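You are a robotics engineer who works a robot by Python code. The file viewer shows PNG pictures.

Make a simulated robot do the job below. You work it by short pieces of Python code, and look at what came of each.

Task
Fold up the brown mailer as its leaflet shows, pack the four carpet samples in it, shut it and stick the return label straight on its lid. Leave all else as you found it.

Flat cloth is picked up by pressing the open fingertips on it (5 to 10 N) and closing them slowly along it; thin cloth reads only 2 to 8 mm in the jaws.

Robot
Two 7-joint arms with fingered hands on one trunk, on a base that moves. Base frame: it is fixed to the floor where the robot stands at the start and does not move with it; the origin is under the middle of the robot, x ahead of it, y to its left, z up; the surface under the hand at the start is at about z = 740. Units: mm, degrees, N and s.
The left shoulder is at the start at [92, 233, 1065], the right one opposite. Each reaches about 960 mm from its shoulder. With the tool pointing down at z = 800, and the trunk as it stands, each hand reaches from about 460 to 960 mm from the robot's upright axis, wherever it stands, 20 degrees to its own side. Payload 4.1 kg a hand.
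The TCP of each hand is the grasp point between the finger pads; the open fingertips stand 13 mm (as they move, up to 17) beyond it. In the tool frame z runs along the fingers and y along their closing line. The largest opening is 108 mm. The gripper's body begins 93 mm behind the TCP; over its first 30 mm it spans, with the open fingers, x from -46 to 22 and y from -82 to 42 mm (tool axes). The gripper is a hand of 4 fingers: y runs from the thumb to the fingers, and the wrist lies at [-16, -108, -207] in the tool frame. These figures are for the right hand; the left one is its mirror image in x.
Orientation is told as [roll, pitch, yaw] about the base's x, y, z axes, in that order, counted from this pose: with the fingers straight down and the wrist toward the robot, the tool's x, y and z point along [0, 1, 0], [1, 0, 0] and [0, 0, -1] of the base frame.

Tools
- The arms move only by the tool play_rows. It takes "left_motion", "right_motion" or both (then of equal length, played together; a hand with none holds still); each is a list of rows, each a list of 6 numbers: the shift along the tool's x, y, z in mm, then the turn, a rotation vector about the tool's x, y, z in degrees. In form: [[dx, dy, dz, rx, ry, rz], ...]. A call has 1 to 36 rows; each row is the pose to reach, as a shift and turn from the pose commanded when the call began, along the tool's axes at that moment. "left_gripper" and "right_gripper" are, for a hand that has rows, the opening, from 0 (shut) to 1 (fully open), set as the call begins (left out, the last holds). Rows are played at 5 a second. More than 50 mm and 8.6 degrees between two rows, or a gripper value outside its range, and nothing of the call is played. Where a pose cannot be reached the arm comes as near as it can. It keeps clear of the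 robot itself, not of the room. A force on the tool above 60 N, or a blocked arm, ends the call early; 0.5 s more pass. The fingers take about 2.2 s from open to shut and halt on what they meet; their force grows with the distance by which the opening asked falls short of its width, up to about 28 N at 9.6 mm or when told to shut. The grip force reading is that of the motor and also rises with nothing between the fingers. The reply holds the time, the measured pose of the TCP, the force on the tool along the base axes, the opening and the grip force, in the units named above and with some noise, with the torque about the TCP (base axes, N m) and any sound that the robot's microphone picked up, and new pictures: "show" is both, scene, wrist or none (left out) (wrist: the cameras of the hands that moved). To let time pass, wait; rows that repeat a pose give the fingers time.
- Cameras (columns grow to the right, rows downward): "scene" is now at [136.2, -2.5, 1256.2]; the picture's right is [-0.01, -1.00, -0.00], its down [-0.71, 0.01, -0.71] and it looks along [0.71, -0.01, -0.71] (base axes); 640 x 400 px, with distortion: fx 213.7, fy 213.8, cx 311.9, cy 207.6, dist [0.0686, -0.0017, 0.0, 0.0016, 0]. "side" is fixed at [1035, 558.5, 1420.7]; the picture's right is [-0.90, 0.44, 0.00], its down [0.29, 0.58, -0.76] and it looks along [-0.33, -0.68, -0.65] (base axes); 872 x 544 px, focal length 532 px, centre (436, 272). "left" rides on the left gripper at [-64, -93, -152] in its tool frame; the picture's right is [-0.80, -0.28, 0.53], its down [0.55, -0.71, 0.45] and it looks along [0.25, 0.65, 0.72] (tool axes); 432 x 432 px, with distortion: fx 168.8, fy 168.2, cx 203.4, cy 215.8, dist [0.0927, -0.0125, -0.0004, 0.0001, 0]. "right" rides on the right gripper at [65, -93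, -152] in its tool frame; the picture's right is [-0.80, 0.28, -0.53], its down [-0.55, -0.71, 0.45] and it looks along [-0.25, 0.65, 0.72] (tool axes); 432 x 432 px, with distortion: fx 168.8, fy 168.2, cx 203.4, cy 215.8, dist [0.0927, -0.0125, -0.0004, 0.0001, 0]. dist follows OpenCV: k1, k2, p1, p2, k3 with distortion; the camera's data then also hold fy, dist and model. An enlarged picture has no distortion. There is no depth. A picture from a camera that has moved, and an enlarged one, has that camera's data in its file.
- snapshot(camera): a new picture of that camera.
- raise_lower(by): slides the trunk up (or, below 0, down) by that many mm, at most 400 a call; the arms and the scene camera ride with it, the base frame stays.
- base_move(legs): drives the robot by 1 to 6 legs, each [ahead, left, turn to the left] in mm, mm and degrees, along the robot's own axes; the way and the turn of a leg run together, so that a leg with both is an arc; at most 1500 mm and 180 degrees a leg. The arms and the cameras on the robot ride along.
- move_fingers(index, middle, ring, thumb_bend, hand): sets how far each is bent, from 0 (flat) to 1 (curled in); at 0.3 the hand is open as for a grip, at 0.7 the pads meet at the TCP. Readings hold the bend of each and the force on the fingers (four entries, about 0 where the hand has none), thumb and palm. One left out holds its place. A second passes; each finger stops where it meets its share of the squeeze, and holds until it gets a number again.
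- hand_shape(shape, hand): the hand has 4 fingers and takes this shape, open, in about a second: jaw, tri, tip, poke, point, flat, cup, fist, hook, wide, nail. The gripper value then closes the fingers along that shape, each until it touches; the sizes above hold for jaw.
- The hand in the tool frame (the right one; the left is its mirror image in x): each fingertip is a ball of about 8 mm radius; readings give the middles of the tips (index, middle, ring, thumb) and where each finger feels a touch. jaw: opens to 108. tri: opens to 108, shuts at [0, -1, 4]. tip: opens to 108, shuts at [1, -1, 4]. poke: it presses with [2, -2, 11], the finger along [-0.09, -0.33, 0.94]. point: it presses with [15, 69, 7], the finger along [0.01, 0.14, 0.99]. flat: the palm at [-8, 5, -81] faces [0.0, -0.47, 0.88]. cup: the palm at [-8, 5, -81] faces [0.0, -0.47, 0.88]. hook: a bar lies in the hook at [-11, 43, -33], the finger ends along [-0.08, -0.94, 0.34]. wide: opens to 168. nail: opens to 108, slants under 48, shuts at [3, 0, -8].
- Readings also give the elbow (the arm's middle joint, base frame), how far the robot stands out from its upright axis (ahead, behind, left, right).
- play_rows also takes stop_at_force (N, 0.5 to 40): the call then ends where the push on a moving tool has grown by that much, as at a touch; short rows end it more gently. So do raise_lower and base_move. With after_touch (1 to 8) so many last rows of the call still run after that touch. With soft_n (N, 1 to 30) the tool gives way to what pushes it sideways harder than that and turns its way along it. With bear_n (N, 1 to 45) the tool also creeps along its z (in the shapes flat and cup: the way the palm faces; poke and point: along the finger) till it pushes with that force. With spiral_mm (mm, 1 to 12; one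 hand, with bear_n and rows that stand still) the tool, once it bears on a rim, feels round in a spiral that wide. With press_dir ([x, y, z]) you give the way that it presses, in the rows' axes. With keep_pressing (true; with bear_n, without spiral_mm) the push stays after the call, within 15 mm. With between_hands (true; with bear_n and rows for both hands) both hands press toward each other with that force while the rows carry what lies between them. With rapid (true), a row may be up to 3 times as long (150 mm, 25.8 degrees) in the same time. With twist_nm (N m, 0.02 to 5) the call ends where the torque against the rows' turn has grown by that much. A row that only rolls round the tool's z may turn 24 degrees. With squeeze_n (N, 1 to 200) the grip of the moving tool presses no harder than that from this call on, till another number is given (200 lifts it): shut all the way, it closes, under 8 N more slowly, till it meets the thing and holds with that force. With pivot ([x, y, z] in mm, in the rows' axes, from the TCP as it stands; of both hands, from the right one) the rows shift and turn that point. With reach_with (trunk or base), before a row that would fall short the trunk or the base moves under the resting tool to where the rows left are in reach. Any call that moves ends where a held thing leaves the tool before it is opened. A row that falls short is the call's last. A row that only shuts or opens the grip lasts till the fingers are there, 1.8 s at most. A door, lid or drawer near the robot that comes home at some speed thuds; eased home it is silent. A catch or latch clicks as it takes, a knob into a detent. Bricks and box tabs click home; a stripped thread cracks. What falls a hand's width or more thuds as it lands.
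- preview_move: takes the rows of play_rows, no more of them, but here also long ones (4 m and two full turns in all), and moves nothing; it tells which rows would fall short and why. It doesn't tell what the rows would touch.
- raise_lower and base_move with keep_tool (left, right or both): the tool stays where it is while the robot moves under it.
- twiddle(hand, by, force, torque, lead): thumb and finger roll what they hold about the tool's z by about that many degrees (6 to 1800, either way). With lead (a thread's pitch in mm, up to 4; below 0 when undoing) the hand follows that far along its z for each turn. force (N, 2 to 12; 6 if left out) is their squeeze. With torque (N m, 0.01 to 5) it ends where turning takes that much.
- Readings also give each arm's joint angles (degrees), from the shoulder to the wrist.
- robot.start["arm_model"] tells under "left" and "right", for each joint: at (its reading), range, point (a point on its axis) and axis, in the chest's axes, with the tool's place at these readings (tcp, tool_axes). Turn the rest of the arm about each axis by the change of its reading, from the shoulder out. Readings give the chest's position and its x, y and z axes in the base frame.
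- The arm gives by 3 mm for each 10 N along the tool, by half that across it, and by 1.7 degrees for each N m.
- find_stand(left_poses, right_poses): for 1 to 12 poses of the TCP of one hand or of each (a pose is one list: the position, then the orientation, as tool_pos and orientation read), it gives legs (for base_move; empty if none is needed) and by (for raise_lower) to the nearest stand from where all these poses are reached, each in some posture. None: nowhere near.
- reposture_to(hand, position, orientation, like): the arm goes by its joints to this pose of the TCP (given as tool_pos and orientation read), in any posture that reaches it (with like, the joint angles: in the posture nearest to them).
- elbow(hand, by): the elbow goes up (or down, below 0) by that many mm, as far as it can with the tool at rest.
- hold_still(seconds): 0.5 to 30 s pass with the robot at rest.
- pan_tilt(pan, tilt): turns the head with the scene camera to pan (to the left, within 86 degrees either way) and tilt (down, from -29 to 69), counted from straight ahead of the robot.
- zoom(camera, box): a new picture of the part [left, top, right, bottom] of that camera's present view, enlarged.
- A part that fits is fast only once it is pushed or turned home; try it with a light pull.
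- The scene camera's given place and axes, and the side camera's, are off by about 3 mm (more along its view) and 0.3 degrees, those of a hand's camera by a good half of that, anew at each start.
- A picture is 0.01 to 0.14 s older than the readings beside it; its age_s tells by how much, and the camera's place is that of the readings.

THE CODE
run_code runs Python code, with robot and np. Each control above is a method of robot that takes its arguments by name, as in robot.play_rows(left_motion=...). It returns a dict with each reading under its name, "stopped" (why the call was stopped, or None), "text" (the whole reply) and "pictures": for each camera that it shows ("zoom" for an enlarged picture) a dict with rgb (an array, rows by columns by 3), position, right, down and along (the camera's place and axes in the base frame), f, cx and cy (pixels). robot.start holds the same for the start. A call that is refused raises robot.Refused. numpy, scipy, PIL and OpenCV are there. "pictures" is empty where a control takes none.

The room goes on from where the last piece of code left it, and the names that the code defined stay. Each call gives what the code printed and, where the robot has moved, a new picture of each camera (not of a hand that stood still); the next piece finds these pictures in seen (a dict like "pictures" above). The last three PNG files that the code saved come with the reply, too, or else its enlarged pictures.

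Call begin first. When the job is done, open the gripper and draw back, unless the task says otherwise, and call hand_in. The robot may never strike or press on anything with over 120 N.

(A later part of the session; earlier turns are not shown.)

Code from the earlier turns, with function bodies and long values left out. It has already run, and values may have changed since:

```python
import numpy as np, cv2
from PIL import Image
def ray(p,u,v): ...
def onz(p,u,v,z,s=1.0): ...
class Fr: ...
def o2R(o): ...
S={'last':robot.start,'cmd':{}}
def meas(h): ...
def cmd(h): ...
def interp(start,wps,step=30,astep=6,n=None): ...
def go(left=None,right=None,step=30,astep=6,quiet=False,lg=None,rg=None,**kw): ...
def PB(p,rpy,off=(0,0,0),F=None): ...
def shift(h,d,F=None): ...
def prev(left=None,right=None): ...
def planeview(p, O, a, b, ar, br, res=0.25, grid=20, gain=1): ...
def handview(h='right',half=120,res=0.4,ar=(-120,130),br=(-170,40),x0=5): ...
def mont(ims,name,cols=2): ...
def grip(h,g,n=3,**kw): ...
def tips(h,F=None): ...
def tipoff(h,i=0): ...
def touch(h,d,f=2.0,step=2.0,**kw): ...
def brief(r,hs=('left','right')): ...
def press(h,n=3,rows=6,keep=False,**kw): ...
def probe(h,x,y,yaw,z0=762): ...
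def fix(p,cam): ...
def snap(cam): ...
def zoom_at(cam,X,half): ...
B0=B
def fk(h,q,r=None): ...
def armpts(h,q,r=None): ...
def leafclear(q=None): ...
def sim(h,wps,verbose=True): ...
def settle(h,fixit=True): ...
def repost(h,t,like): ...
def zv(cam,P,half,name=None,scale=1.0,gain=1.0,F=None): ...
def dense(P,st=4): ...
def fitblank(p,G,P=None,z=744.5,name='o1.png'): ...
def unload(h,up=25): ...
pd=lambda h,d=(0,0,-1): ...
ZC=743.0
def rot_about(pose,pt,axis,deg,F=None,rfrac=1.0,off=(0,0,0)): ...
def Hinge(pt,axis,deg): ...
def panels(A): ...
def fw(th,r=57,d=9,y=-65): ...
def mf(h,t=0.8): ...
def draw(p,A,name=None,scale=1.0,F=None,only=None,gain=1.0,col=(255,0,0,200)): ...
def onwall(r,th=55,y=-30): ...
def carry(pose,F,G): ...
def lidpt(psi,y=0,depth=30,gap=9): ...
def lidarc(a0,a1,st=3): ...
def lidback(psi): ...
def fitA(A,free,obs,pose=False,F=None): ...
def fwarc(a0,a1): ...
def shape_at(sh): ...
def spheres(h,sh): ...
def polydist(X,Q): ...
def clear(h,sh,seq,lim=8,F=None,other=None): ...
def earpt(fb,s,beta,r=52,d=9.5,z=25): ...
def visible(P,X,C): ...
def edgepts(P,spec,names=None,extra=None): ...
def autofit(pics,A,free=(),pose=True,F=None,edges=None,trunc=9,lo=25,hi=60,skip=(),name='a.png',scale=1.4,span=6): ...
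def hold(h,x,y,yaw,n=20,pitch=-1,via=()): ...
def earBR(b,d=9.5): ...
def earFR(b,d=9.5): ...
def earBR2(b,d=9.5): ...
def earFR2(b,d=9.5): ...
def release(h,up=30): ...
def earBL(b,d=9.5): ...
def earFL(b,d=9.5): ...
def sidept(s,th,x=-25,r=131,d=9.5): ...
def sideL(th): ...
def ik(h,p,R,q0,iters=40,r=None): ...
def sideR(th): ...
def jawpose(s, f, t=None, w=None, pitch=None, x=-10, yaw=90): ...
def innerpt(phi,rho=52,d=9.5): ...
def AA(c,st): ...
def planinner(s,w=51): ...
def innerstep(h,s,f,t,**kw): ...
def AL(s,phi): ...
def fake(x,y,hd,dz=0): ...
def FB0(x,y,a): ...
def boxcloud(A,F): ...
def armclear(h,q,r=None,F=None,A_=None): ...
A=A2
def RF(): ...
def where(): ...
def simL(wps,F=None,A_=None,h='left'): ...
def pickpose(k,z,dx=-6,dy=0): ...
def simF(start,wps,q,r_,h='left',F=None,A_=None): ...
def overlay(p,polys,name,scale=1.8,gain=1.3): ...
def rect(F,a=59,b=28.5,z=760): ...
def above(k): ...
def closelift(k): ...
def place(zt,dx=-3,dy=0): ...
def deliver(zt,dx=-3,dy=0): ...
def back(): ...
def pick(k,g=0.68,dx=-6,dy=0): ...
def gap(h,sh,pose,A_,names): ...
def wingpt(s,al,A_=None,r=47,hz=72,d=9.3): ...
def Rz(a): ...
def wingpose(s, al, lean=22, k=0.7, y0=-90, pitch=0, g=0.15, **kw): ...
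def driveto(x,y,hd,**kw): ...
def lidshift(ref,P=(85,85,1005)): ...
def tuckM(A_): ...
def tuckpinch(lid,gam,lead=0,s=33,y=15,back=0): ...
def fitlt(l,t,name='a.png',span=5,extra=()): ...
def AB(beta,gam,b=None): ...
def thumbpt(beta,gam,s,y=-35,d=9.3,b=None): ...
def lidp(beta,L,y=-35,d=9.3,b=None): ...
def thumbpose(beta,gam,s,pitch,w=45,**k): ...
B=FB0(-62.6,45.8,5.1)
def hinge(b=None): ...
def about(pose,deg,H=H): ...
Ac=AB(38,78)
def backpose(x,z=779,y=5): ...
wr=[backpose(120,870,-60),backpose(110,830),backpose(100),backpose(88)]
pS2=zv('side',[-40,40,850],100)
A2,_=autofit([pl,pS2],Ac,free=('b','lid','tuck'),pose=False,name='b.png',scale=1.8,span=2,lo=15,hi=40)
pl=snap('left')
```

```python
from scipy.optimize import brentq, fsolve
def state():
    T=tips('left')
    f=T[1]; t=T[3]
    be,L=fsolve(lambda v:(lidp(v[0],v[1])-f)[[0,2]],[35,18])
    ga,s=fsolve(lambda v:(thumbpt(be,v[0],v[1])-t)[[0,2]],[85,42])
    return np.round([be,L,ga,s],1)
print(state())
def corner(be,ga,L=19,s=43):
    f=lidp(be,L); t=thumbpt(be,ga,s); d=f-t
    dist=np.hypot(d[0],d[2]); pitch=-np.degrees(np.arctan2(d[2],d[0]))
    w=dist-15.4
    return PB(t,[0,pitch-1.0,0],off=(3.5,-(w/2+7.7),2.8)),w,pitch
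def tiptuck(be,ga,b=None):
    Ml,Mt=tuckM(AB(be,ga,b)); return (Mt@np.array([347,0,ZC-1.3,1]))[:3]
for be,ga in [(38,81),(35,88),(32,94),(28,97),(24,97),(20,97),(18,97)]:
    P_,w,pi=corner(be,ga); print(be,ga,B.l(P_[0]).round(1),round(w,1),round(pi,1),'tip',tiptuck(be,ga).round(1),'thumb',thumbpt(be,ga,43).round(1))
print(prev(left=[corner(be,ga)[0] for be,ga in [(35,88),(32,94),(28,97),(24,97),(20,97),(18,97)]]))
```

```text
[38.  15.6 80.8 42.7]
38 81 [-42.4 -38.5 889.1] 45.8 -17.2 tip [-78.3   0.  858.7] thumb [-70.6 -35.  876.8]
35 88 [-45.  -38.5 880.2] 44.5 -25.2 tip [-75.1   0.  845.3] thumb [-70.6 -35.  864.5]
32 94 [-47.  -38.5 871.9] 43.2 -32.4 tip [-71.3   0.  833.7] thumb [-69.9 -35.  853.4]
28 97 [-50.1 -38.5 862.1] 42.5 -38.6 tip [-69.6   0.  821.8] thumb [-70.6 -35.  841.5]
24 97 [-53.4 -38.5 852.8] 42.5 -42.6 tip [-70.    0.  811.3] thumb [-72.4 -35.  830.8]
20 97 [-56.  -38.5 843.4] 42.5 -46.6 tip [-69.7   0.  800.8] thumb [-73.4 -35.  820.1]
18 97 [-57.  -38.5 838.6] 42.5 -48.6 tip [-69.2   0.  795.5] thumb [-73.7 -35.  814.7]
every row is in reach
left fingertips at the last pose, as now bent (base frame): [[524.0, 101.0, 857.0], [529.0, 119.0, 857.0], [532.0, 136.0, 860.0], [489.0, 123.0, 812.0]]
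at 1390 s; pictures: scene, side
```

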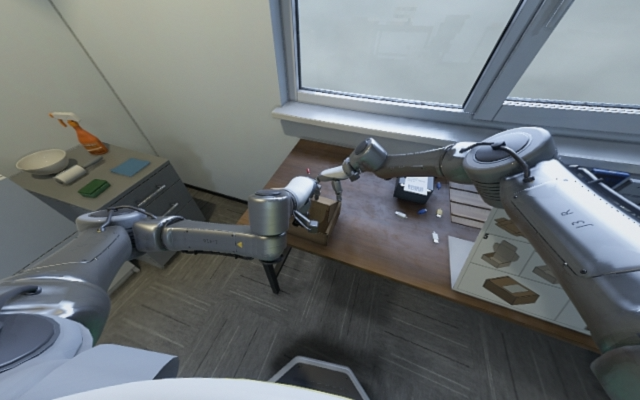

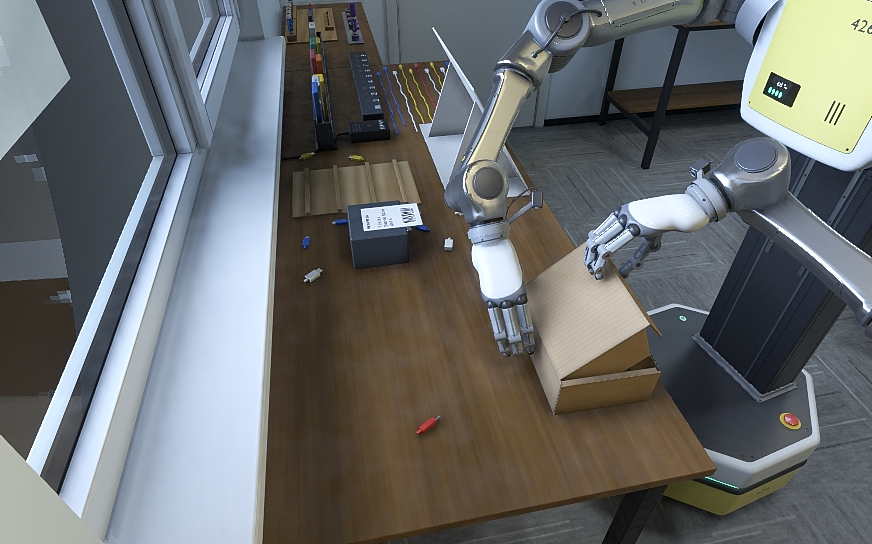

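```python
def cornerw(be,ga,s=44,y=-37):
    T=tips('left'); p,R=meas('left'); tl=np.array(S['last']['left_fingertips'])
    dloc=tl[1]-tl[3]; dist=np.hypot(dloc[1],dloc[2])
    t=thumbpt(be,ga,s,y=y)
    L=brentq(lambda L:np.linalg.norm((lidp(be,L)-t)[[0,2]])-dist,-5,60)
    d=lidp(be,L)-t; ang=np.degrees(np.arctan2(d[2],d[0]))
    pitch=-(ang+np.degrees(np.arctan2(dloc[2],dloc[1])))
    return PB(t,[0,pitch,0],off=tuple(tl[3])),L,pitch
print(S['last']['left_fingertips'])
for be,ga in [(38,81),(36,86),(34,90)]:
    P_,L,pi=cornerw(be,ga); print(B.l(P_[0]).round(1),round(L,1),round(pi,1))
r=go(left=[cornerw(36,86)[0],cornerw(34,90)[0]],step=3,astep=2)
print(mf('left'),mf('right'),state(),S['last']['left_finger forces'],S['last'].get('left_touch'))
A2=fitlt(180-84.4-34,90); print(A2['lid'],A2['tuck'])
```

```text
[[-8.6, 28.7, 3.9], [10.4, 29.7, 4.0], [27.5, 30.1, 0.7], [2.6, -29.5, 3.1]]
[-45.4 -39.6 890.5] 13.5 -22.9
[-46.5 -39.6 883.9] 14.9 -27.4
[-47.4 -39.6 877.8] 16.5 -31.1
left B [-44.  -39.7 890.1] rpyB [ -0.5 -22.1   0.4] F [-1.2 -0.   1. ] w 45.7 ff [0.0, 0.1, 0.0, 0.0, 1.6, 0.0] q [ 41  48 -69 136  -4 -84  80]
  >> ['stopped in row 3 (left hand): the held thing left the tool; the commanded pose is now the measured one']
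[-0.9  0.2  1.7] [ 0.2  0.3 -0.3] [38.  14.7 81.1 46.1] [0.1, 0.0, 0.1, 0.1, 2.1, 0.0] [None, None, None, [2.2, -28.9, 9.9]]
{'lid': 60.3, 'tuck': 77.8} B0 [-62.6  45.8] 5.1 cost 0.5
60.25332160787083 77.8103993545888
at 1393 s; pictures: scene, side, a.png
```

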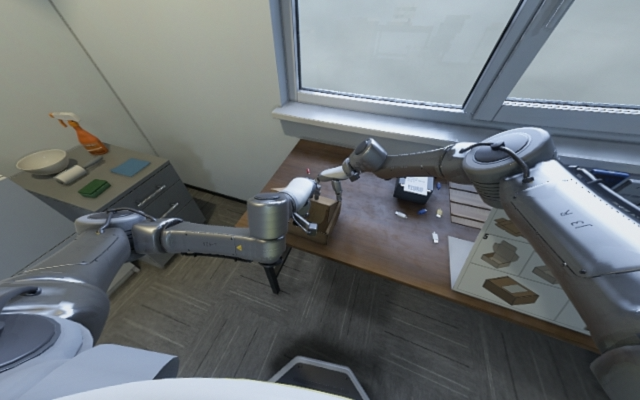

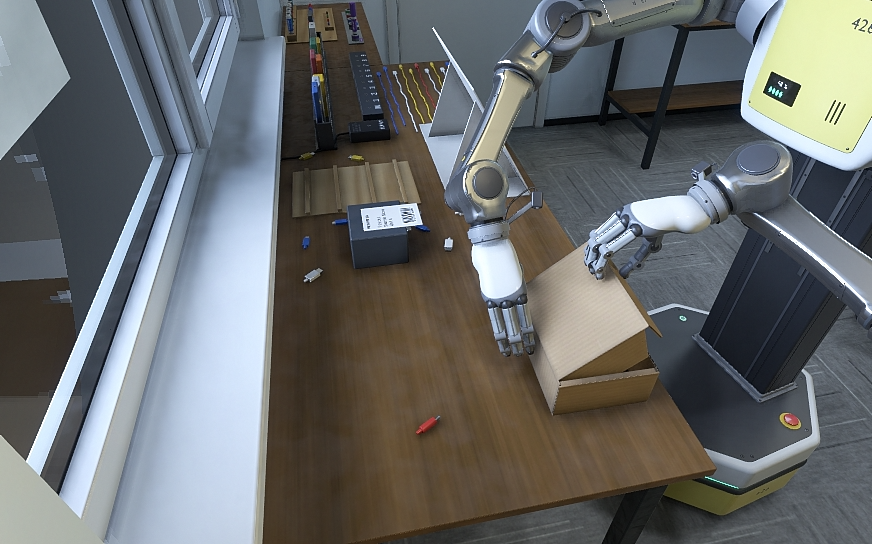

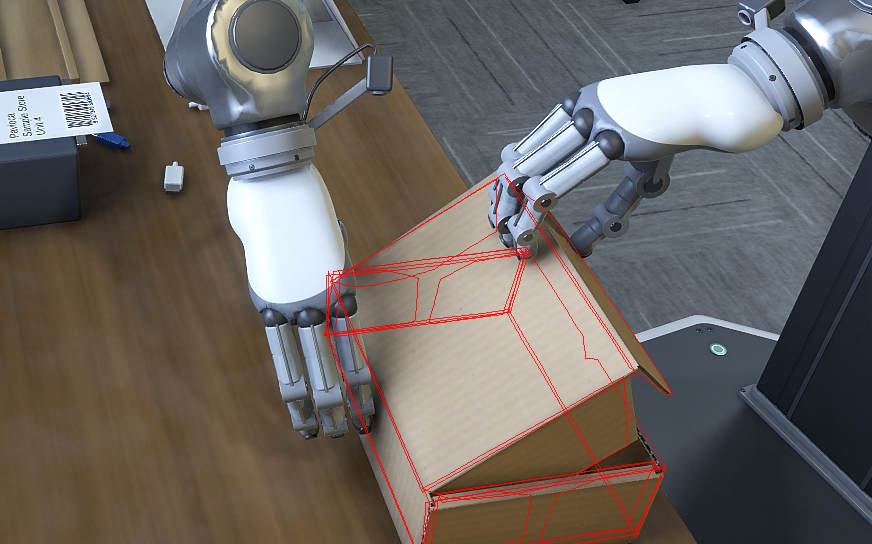

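```python
p=zv('side',[0,0,820],170)
pl=snap('left'); 
A2,F2=autofit([p],{**A,'lid':59,'tuck':80},free=('lid','tuck'),pose=True,name='a.png',scale=1.0,span=5)
p=zv('side',[-50,100,830],70,'b.png')
print(tips('right'),tips('right',F2))
```

```text
{'lid': 61.7, 'tuck': 79.3} B0 [-66.7  42.2] 4.7 cost 0.41
[[ 86.6   8.9 779.6]
 [104.8   6.7 774.4]
 [123.2   5.7 775.7]
 [ 87.1 -95.7 777.4]] [[ 90.9  12.8 779.6]
 [109.1  10.7 774.4]
 [127.5   9.9 775.7]
 [ 92.2 -91.9 777.4]]
at 1393 s; pictures: a.png, b.png
```

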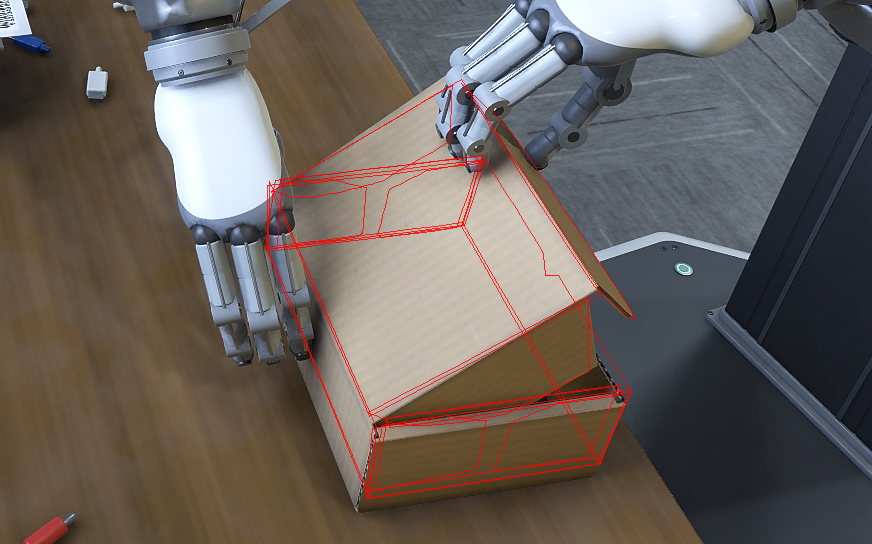

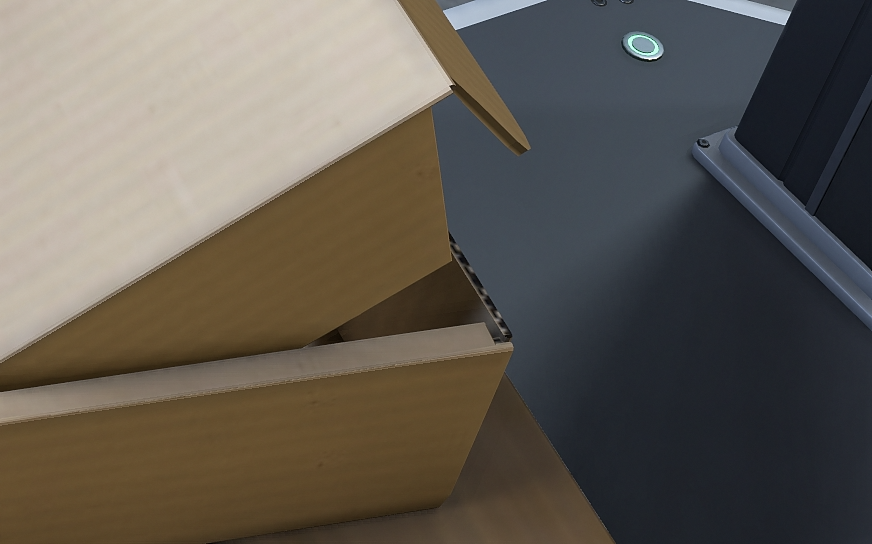

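```python
p=zv('side',[0,0,820],170)
for uv in [(360,511),(592,476)]:
    print(B.l(onz(p,*uv,741)).round(1))
for uv in [(377,441),(623,404)]:
    print(B.l(onz(p,*uv,812)).round(1))
pq=zv('side',[0,105,780],95,'a.png',gain=1.3)
pz=zv('scene',[-60,-80,790],90,'b.png',gain=1.5,scale=1.4)
```

```text
[ 77.2 109.4 741. ]
[-70.3 110.6 741. ]
[ 78.9 112.1 812. ]
[-69.  112.2 812. ]
at 1393 s; pictures: a.png, b.png
```

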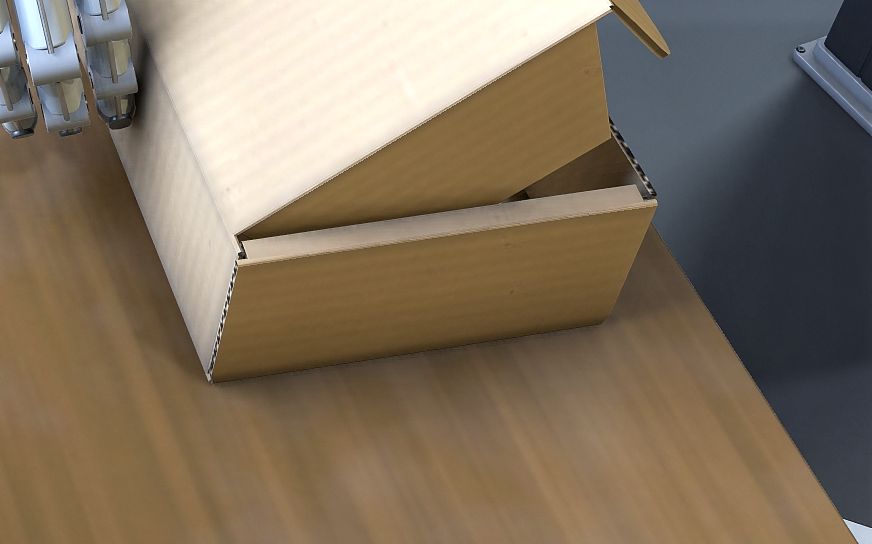

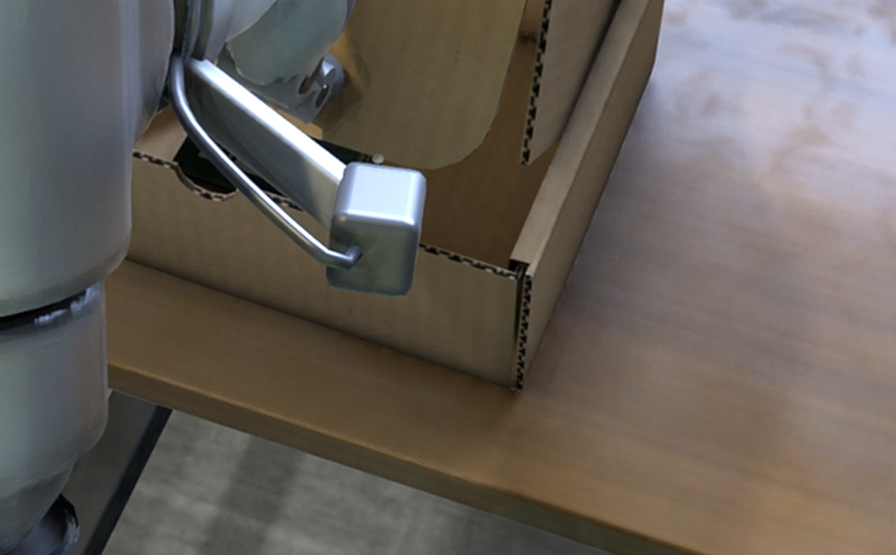

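```python
def ony(p,u,v,y,F=None):
    F=F or B
    o,d=ray(p,u,v); o_=F.l(o); d_=F.R.T@d; return o_+d_*(y-o_[1])/d_[1]
for n,uv,y in [('hinge top',(237,234),97),('crease top',(611,5),97),('tuck tip?',(669,52),86),('front wall top L in',(644,198),106),('front wall top L out',(656,194),106),('sidewall top back',(238,263),110),('sidewall top front',(657,203),110),('side bot back',(212,381),110),('side bot front',(603,323),110),('back wall top L',(240,255),106),('wing low corner',(611,138),97)]:
    print(n,ony(pq,*uv,y).round(1))
draw(pq,{**A,'b':88,'lid':57,'tuck':79},'a.png',scale=1.5,F=Fr(B.w([3,0,0]),B.a))
```

```text
hinge top [ 74.9  97.  807.8]
crease top [-36.4  97.  899.4]
tuck tip? [-74.7  86.  858.1]
front wall top L in [-70.2 106.  806.1]
front wall top L out [-74.3 106.  807.3]
sidewall top back [ 79.7 110.  809.7]
sidewall top front [-72.4 110.  807.7]
side bot back [ 78.6 110.  741.8]
side bot front [-71.4 110.  739.2]
back wall top L [ 77.3 106.  808.3]
wing low corner [-55.7  97.  830.4]
at 1393 s; pictures: a.png
```

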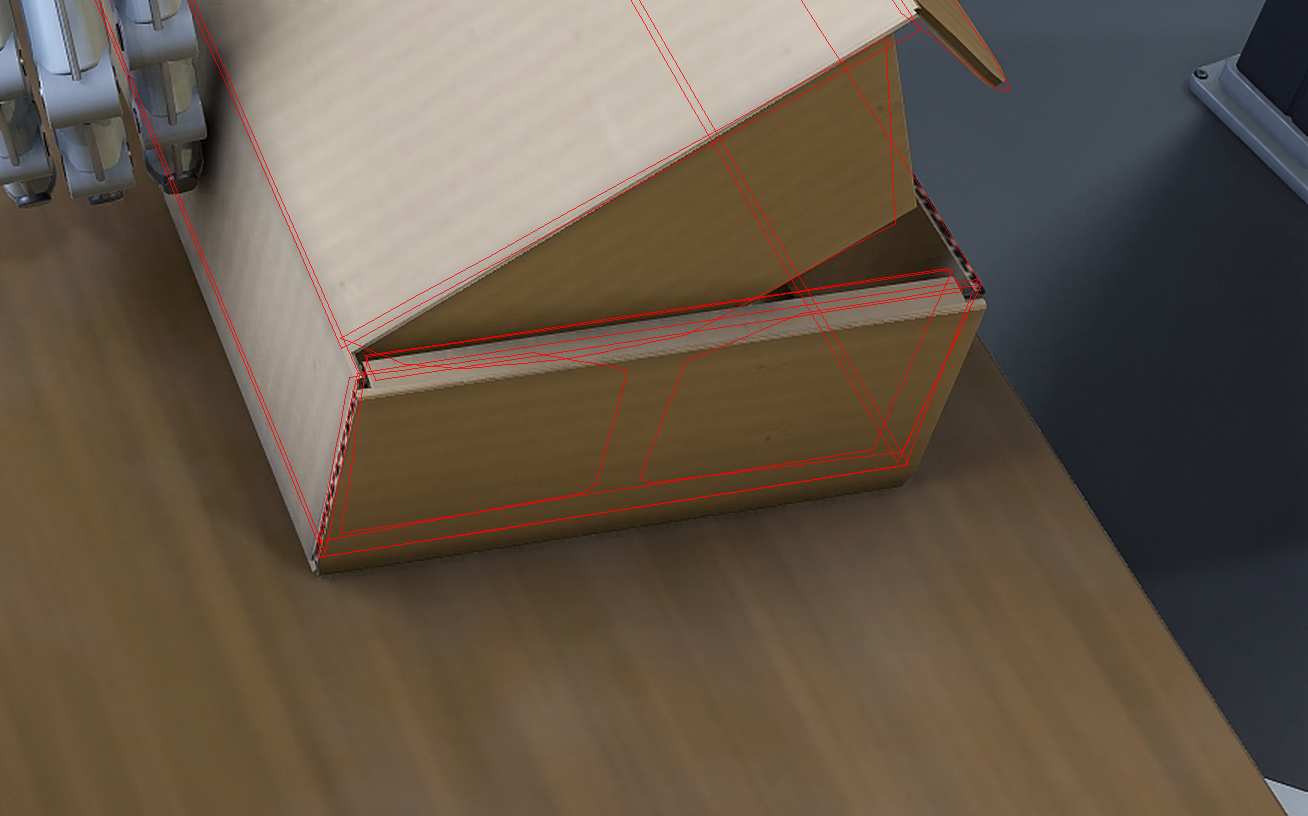

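```python
Bold=B
B=Fr(B.w([2.8,0,0]),B.a-0.2); A['b']=90; A['f']=90
H=hinge(); print(H,B0.l(B.o),B.a-B0.a)
print(state())
def gocorner(lst,s=42,tries=3):
    for k in range(tries):
        r=go(left=[cornerw(be,ga,s)[0] for be,ga in lst],step=2.5,astep=1.5,quiet=True)
        if not r['stopped']: break
        if 'held thing' not in r['stopped']: break
        st=state(); lst=[(be,ga) for be,ga in lst if be<st[0]-0.5 or (be,ga)==lst[-1]]
    print('FL',mf('left').round(1),'FR',mf('right').round(1),'state',state(),S['last']['left_finger forces'],S['last']['right_finger forces'])
for be,ga in [(39,87),(37,92),(34,98),(31,103),(28,105),(22,105)]:
    P_,L,pi=cornerw(be,ga,42); print(B.l(P_[0]).round(1),round(L,1),round(pi,1),tiptuck(be,ga).round(1))
```

```text
[ 74.   0. 811.] [-59.8  46.    0. ] 4.899999999999999
[39.  17.8 86.3 45.3]
[-43.2 -39.7 889.3] 23.8 -16.4 [-79.7   0.  857.2]
[-43.8 -39.7 883. ] 26.2 -19.8 [-77.1   0.  848.4]
[-44.3 -39.7 874.3] 29.7 -23.8 [-73.3   0.  837.3]
[-44.4 -39.7 866.1] 33.3 -27.0 [-69.5   0.  827.6]
[-45.7 -39.7 859.1] 34.8 -30.0 [-68.1   0.  819.5]
[-50.1 -39.7 846.3] 34.8 -36.0 [-68.2   0.  804.6]
at 1393 s; pictures: none, as the robot has not moved
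```

```python
gocorner([(37,92)],s=44.5)
gocorner([(34,98)],s=43.5)
pq=zv('side',[-30,100,820],80,'a.png',gain=1.3)
pz=zv('scene',[-50,-60,820],90,'b.png',gain=1.5,scale=1.4)
```

```text
FL [-1.9 -0.4  1.5] FR [ 1.2 -0.   0. ] state [37.  22.9 92.  42.9] [0.0, 0.2, 0.0, 0.0, 1.9, 0.0] [0.2, 0.1, 0.0, 0.0, 1.2, 0.0]
FL [-2.1 -0.2  1.1] FR [1.3 0.1 0.2] state [33.6 25.2 98.8 44.5] [0.1, 0.0, 0.1, 0.1, 3.0, 0.1] [0.2, 0.0, 0.0, 0.0, 1.1, 0.0]
at 1398 s; pictures: scene, left, side, a.png, b.png
```

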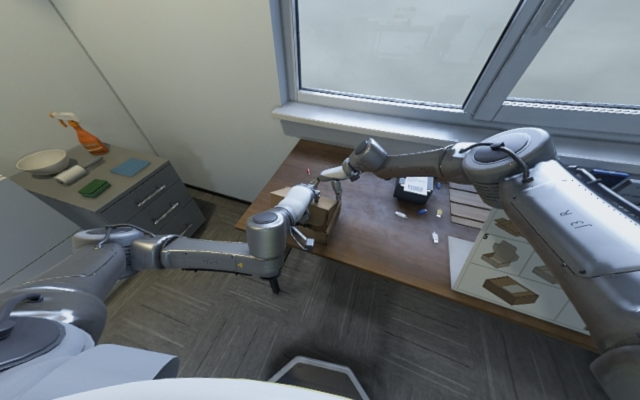

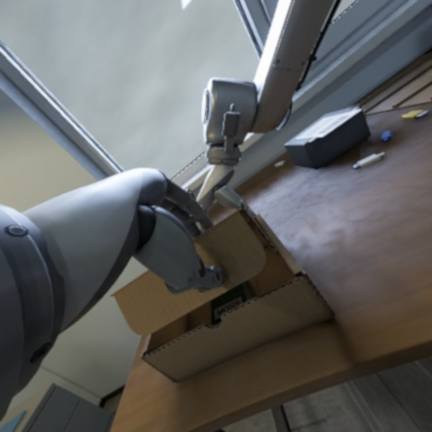

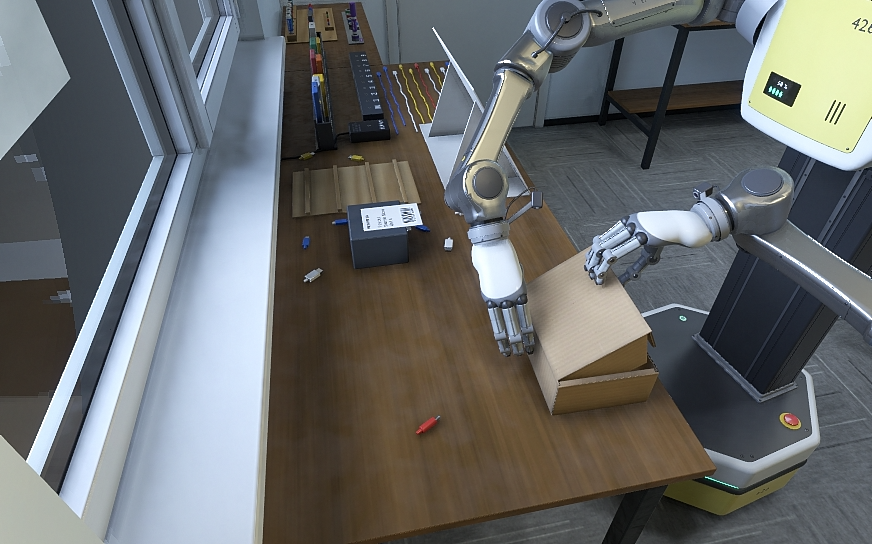

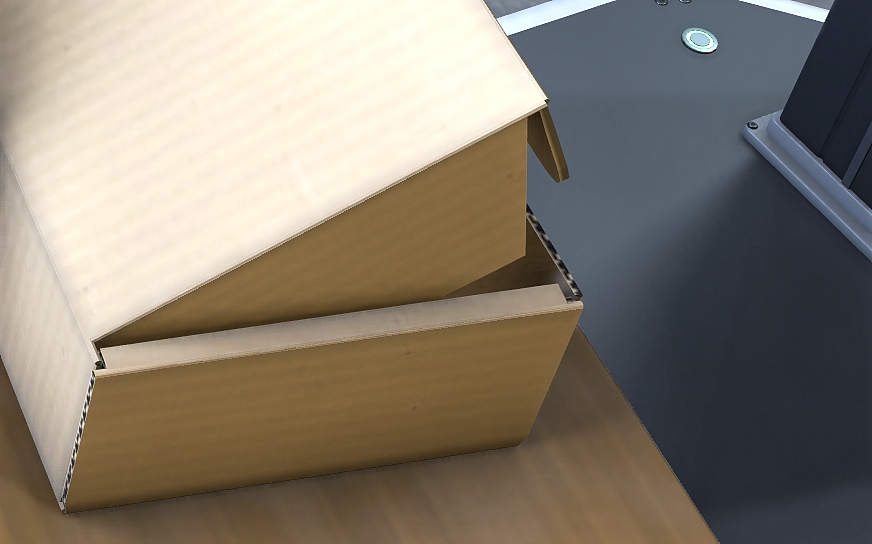

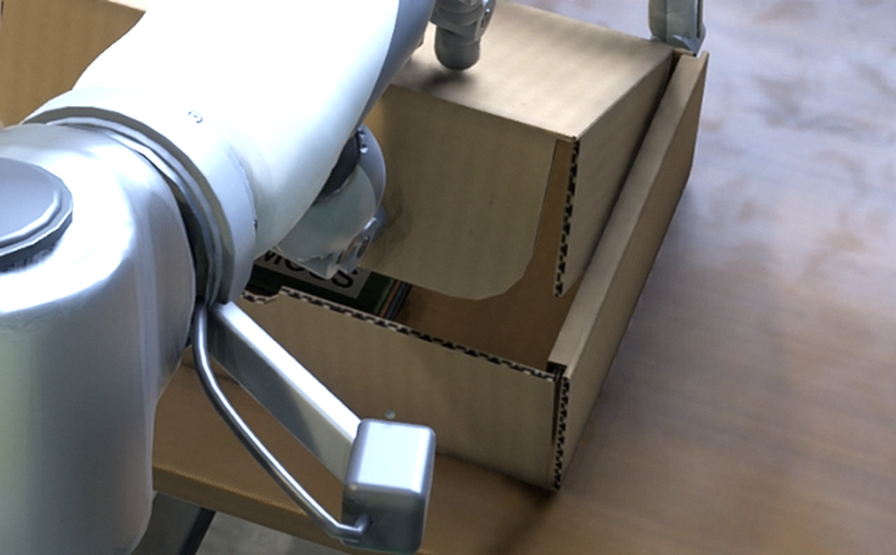

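```python
for n,uv,y in [('hinge top',(93,341),98),('crease top',(547,99),98),('tuck tip?',(568,179),80),('tuck tip?',(568,179),87),('front wall top L in',(574,298),107)]:
    print(n,ony(pq,*uv,y).round(1))
draw(pq,AB(33.6,98.8),'a.png',scale=1.3,only=('lid','tuck','f'))
pl=snap('left'); pl=zv('left',[-70,0,830],130,gain=1.3); draw(pl,AB(33.6,98.8),'b.png',scale=2,only=('lid','tuck','f'),gain=1.5)
```

```text
hinge top [ 73.8  98.  808.5]
crease top [-46.2  98.  889.3]
tuck tip? [-79.2  80.  829.3]
tuck tip? [-72.9  87.  838.4]
front wall top L in [-73.4 107.  807.5]
at 1398 s; pictures: a.png, b.png
```

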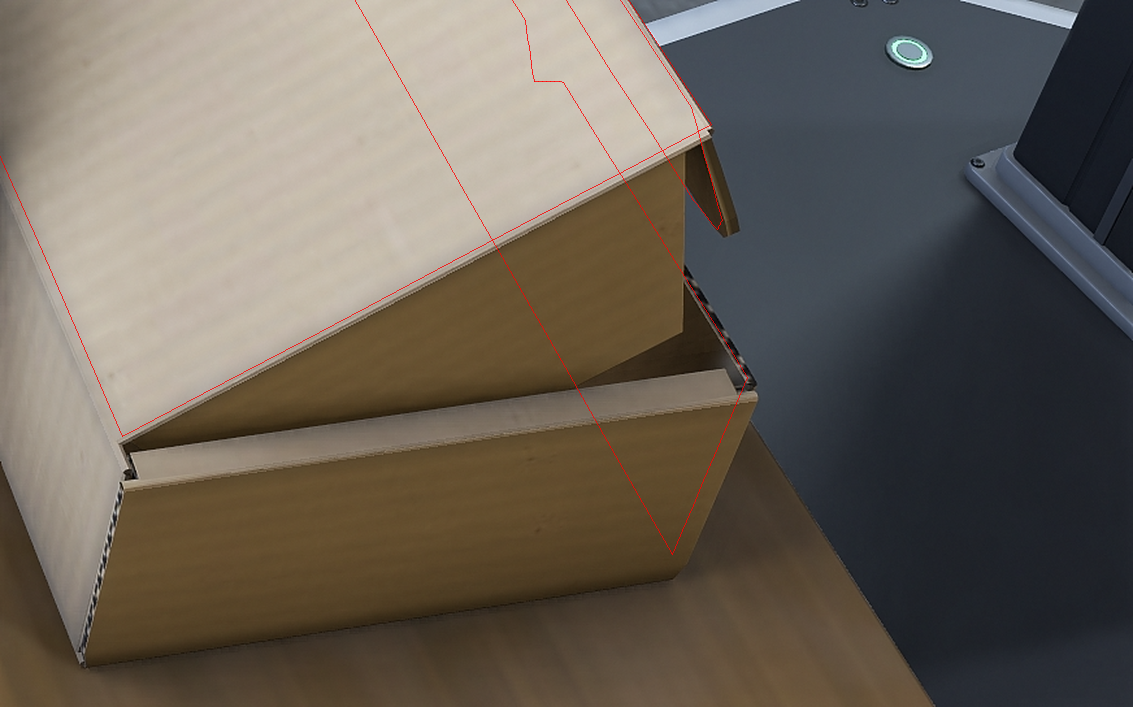

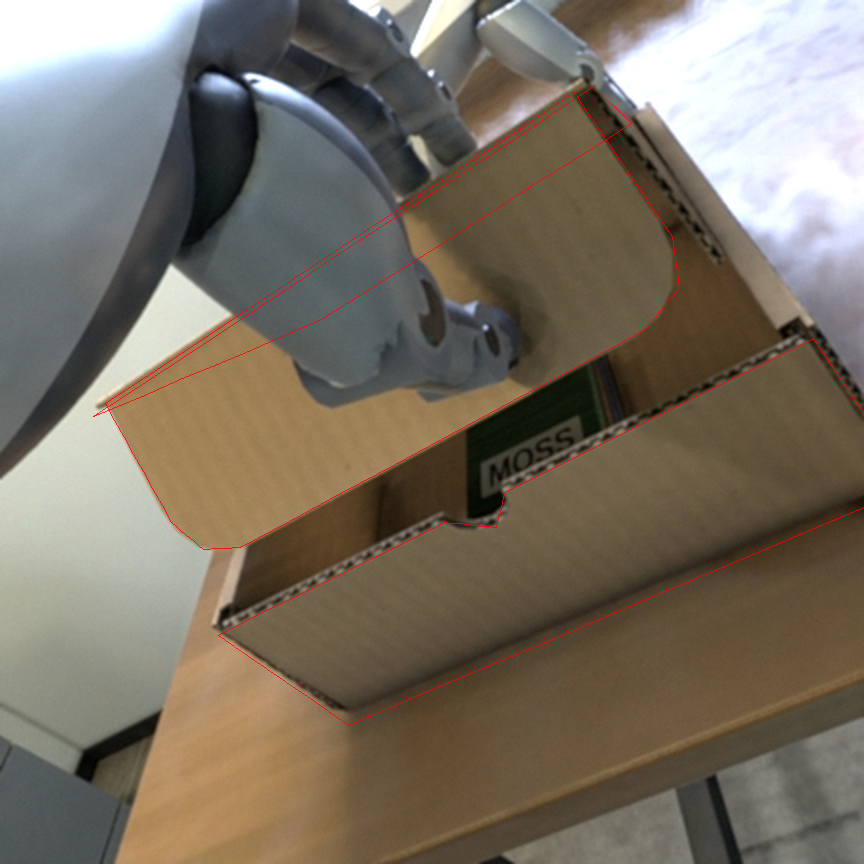

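```python
gocorner([(31,103)],s=43)
gocorner([(28,105)],s=42)
st=state()
pq=zv('side',[-30,100,820],80); draw(pq,AB(st[0],st[2]),'a.png',scale=1.3,only=('lid','tuck','f'),gain=1.3)
pl=zv('left',[-70,0,820],130); draw(pl,AB(st[0],st[2]),'b.png',scale=2,only=('lid','tuck','f'),gain=1.5)
pz=zv('scene',[-60,-60,820],80); draw(pz,AB(st[0],st[2]),'c.png',scale=1.4,only=('lid','tuck','f'),gain=1.5)
```

```text
FL [-2.   0.   1.6] FR [1.1 0.5 0.1] state [ 30.9  30.8 102.7  42.4] [0.0, 0.0, 0.0, 0.0, 2.5, 0.0] [0.2, 0.1, 0.0, 0.1, 1.2, 0.0]
FL [-2.2  0.7  1.9] FR [ 2.   0.3 -0.3] state [ 27.5  33.5 104.4  41.8] [0.0, 0.0, 0.0, 0.1, 2.2, 0.1] [0.4, 0.1, 0.1, 0.0, 1.5, 0.0]
at 1404 s; pictures: scene, left, side, a.png, b.png, c.png
```

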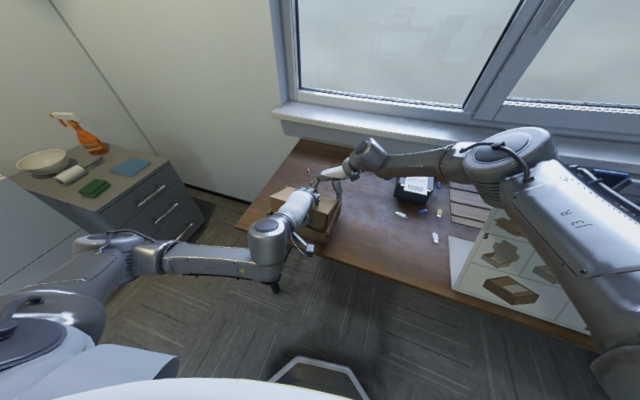

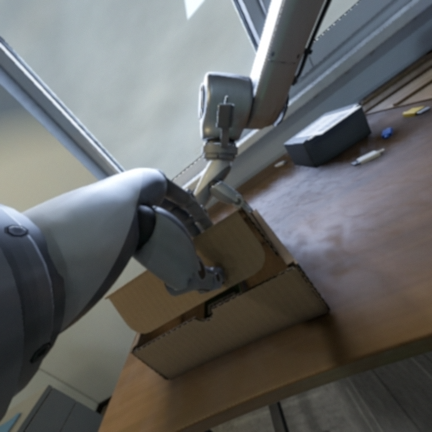

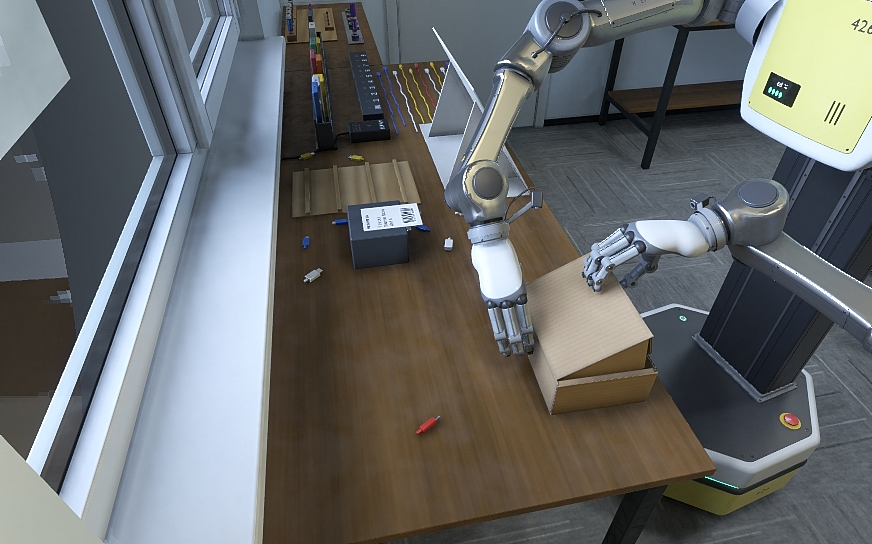

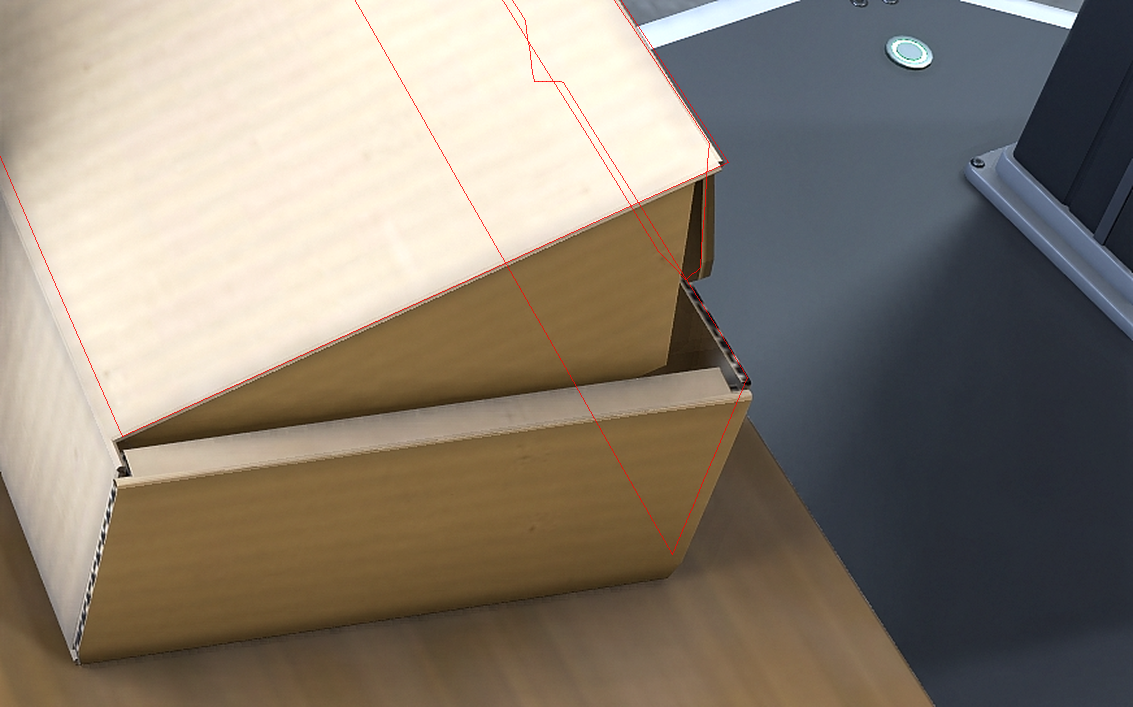

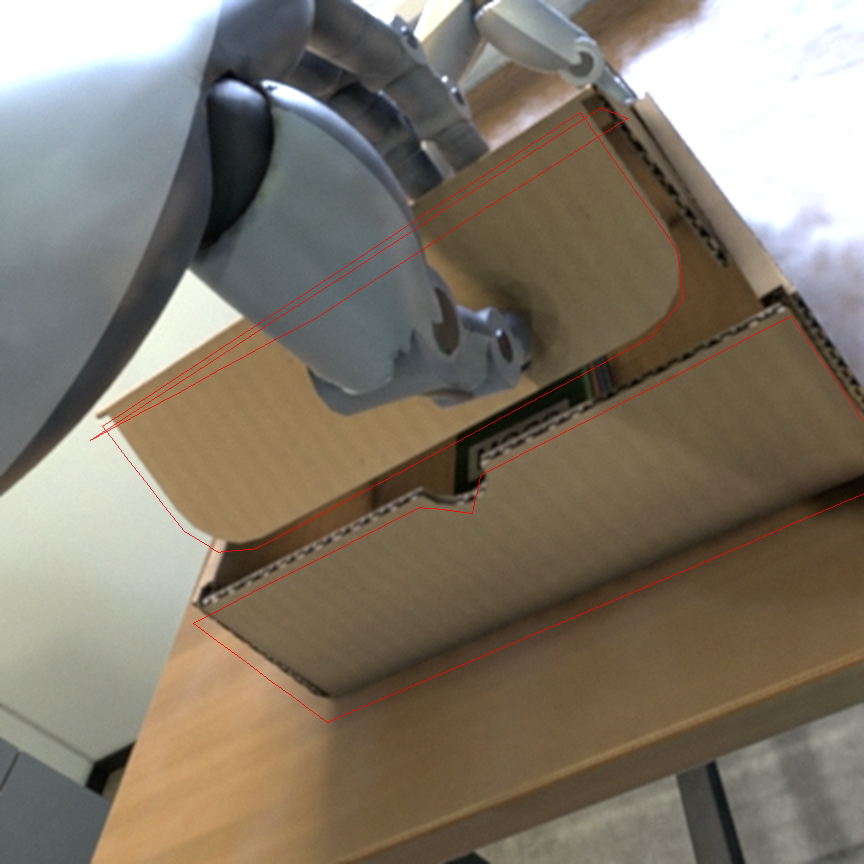

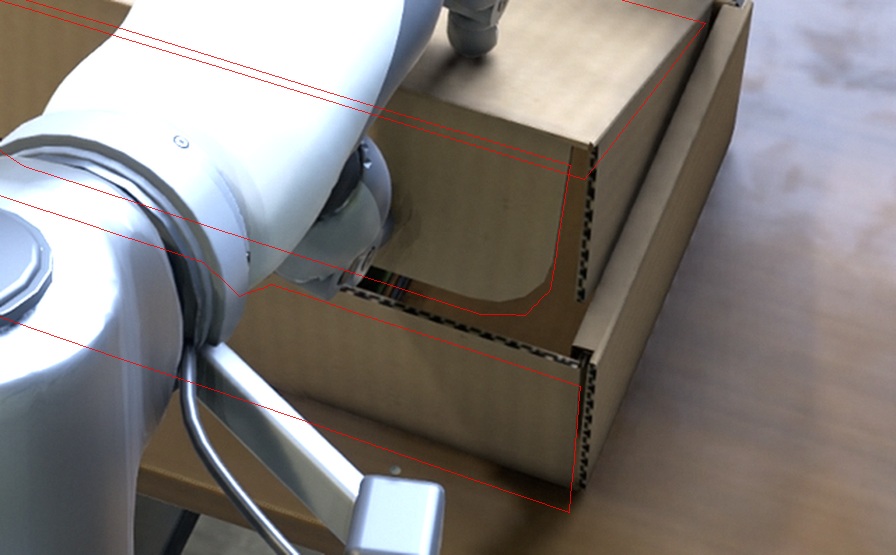

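```python
B=Fr(B.w([2.0,0,0]),B.a); print(state())
gocorner([(27,105.5)],s=42)
gocorner([(24,105.5)],s=41.5)
st=state()
pq=zv('side',[-30,100,820],80); draw(pq,AB(st[0],st[2]),'a.png',scale=1.3,only=('lid','tuck','f'),gain=1.3)
pl=zv('left',[-70,0,820],130,'b.png',scale=2,gain=1.5)
pz=zv('scene',[-60,-60,820],80,'c.png',scale=1.4,gain=1.5)
```

```text
[ 27.1  31.8 101.7  41.6]
FL [-2.7 -0.1  1.8] FR [ 2.1  0.2 -0.1] state [ 26.8  34.8 106.1  41.9] [0.0, 0.0, 0.0, 0.1, 2.8, 0.0] [0.4, 0.1, 0.0, 0.0, 1.5, 0.0]
FL [-2.2 -0.6  1.5] FR [ 1.9  0.3 -0. ] state [ 23.6  36.7 107.2  41.2] [0.1, 0.0, 0.0, 0.0, 2.3, 0.0] [0.5, 0.0, 0.1, 0.0, 1.5, 0.0]
at 1409 s; pictures: scene, left, side, a.png, b.png, c.png
```

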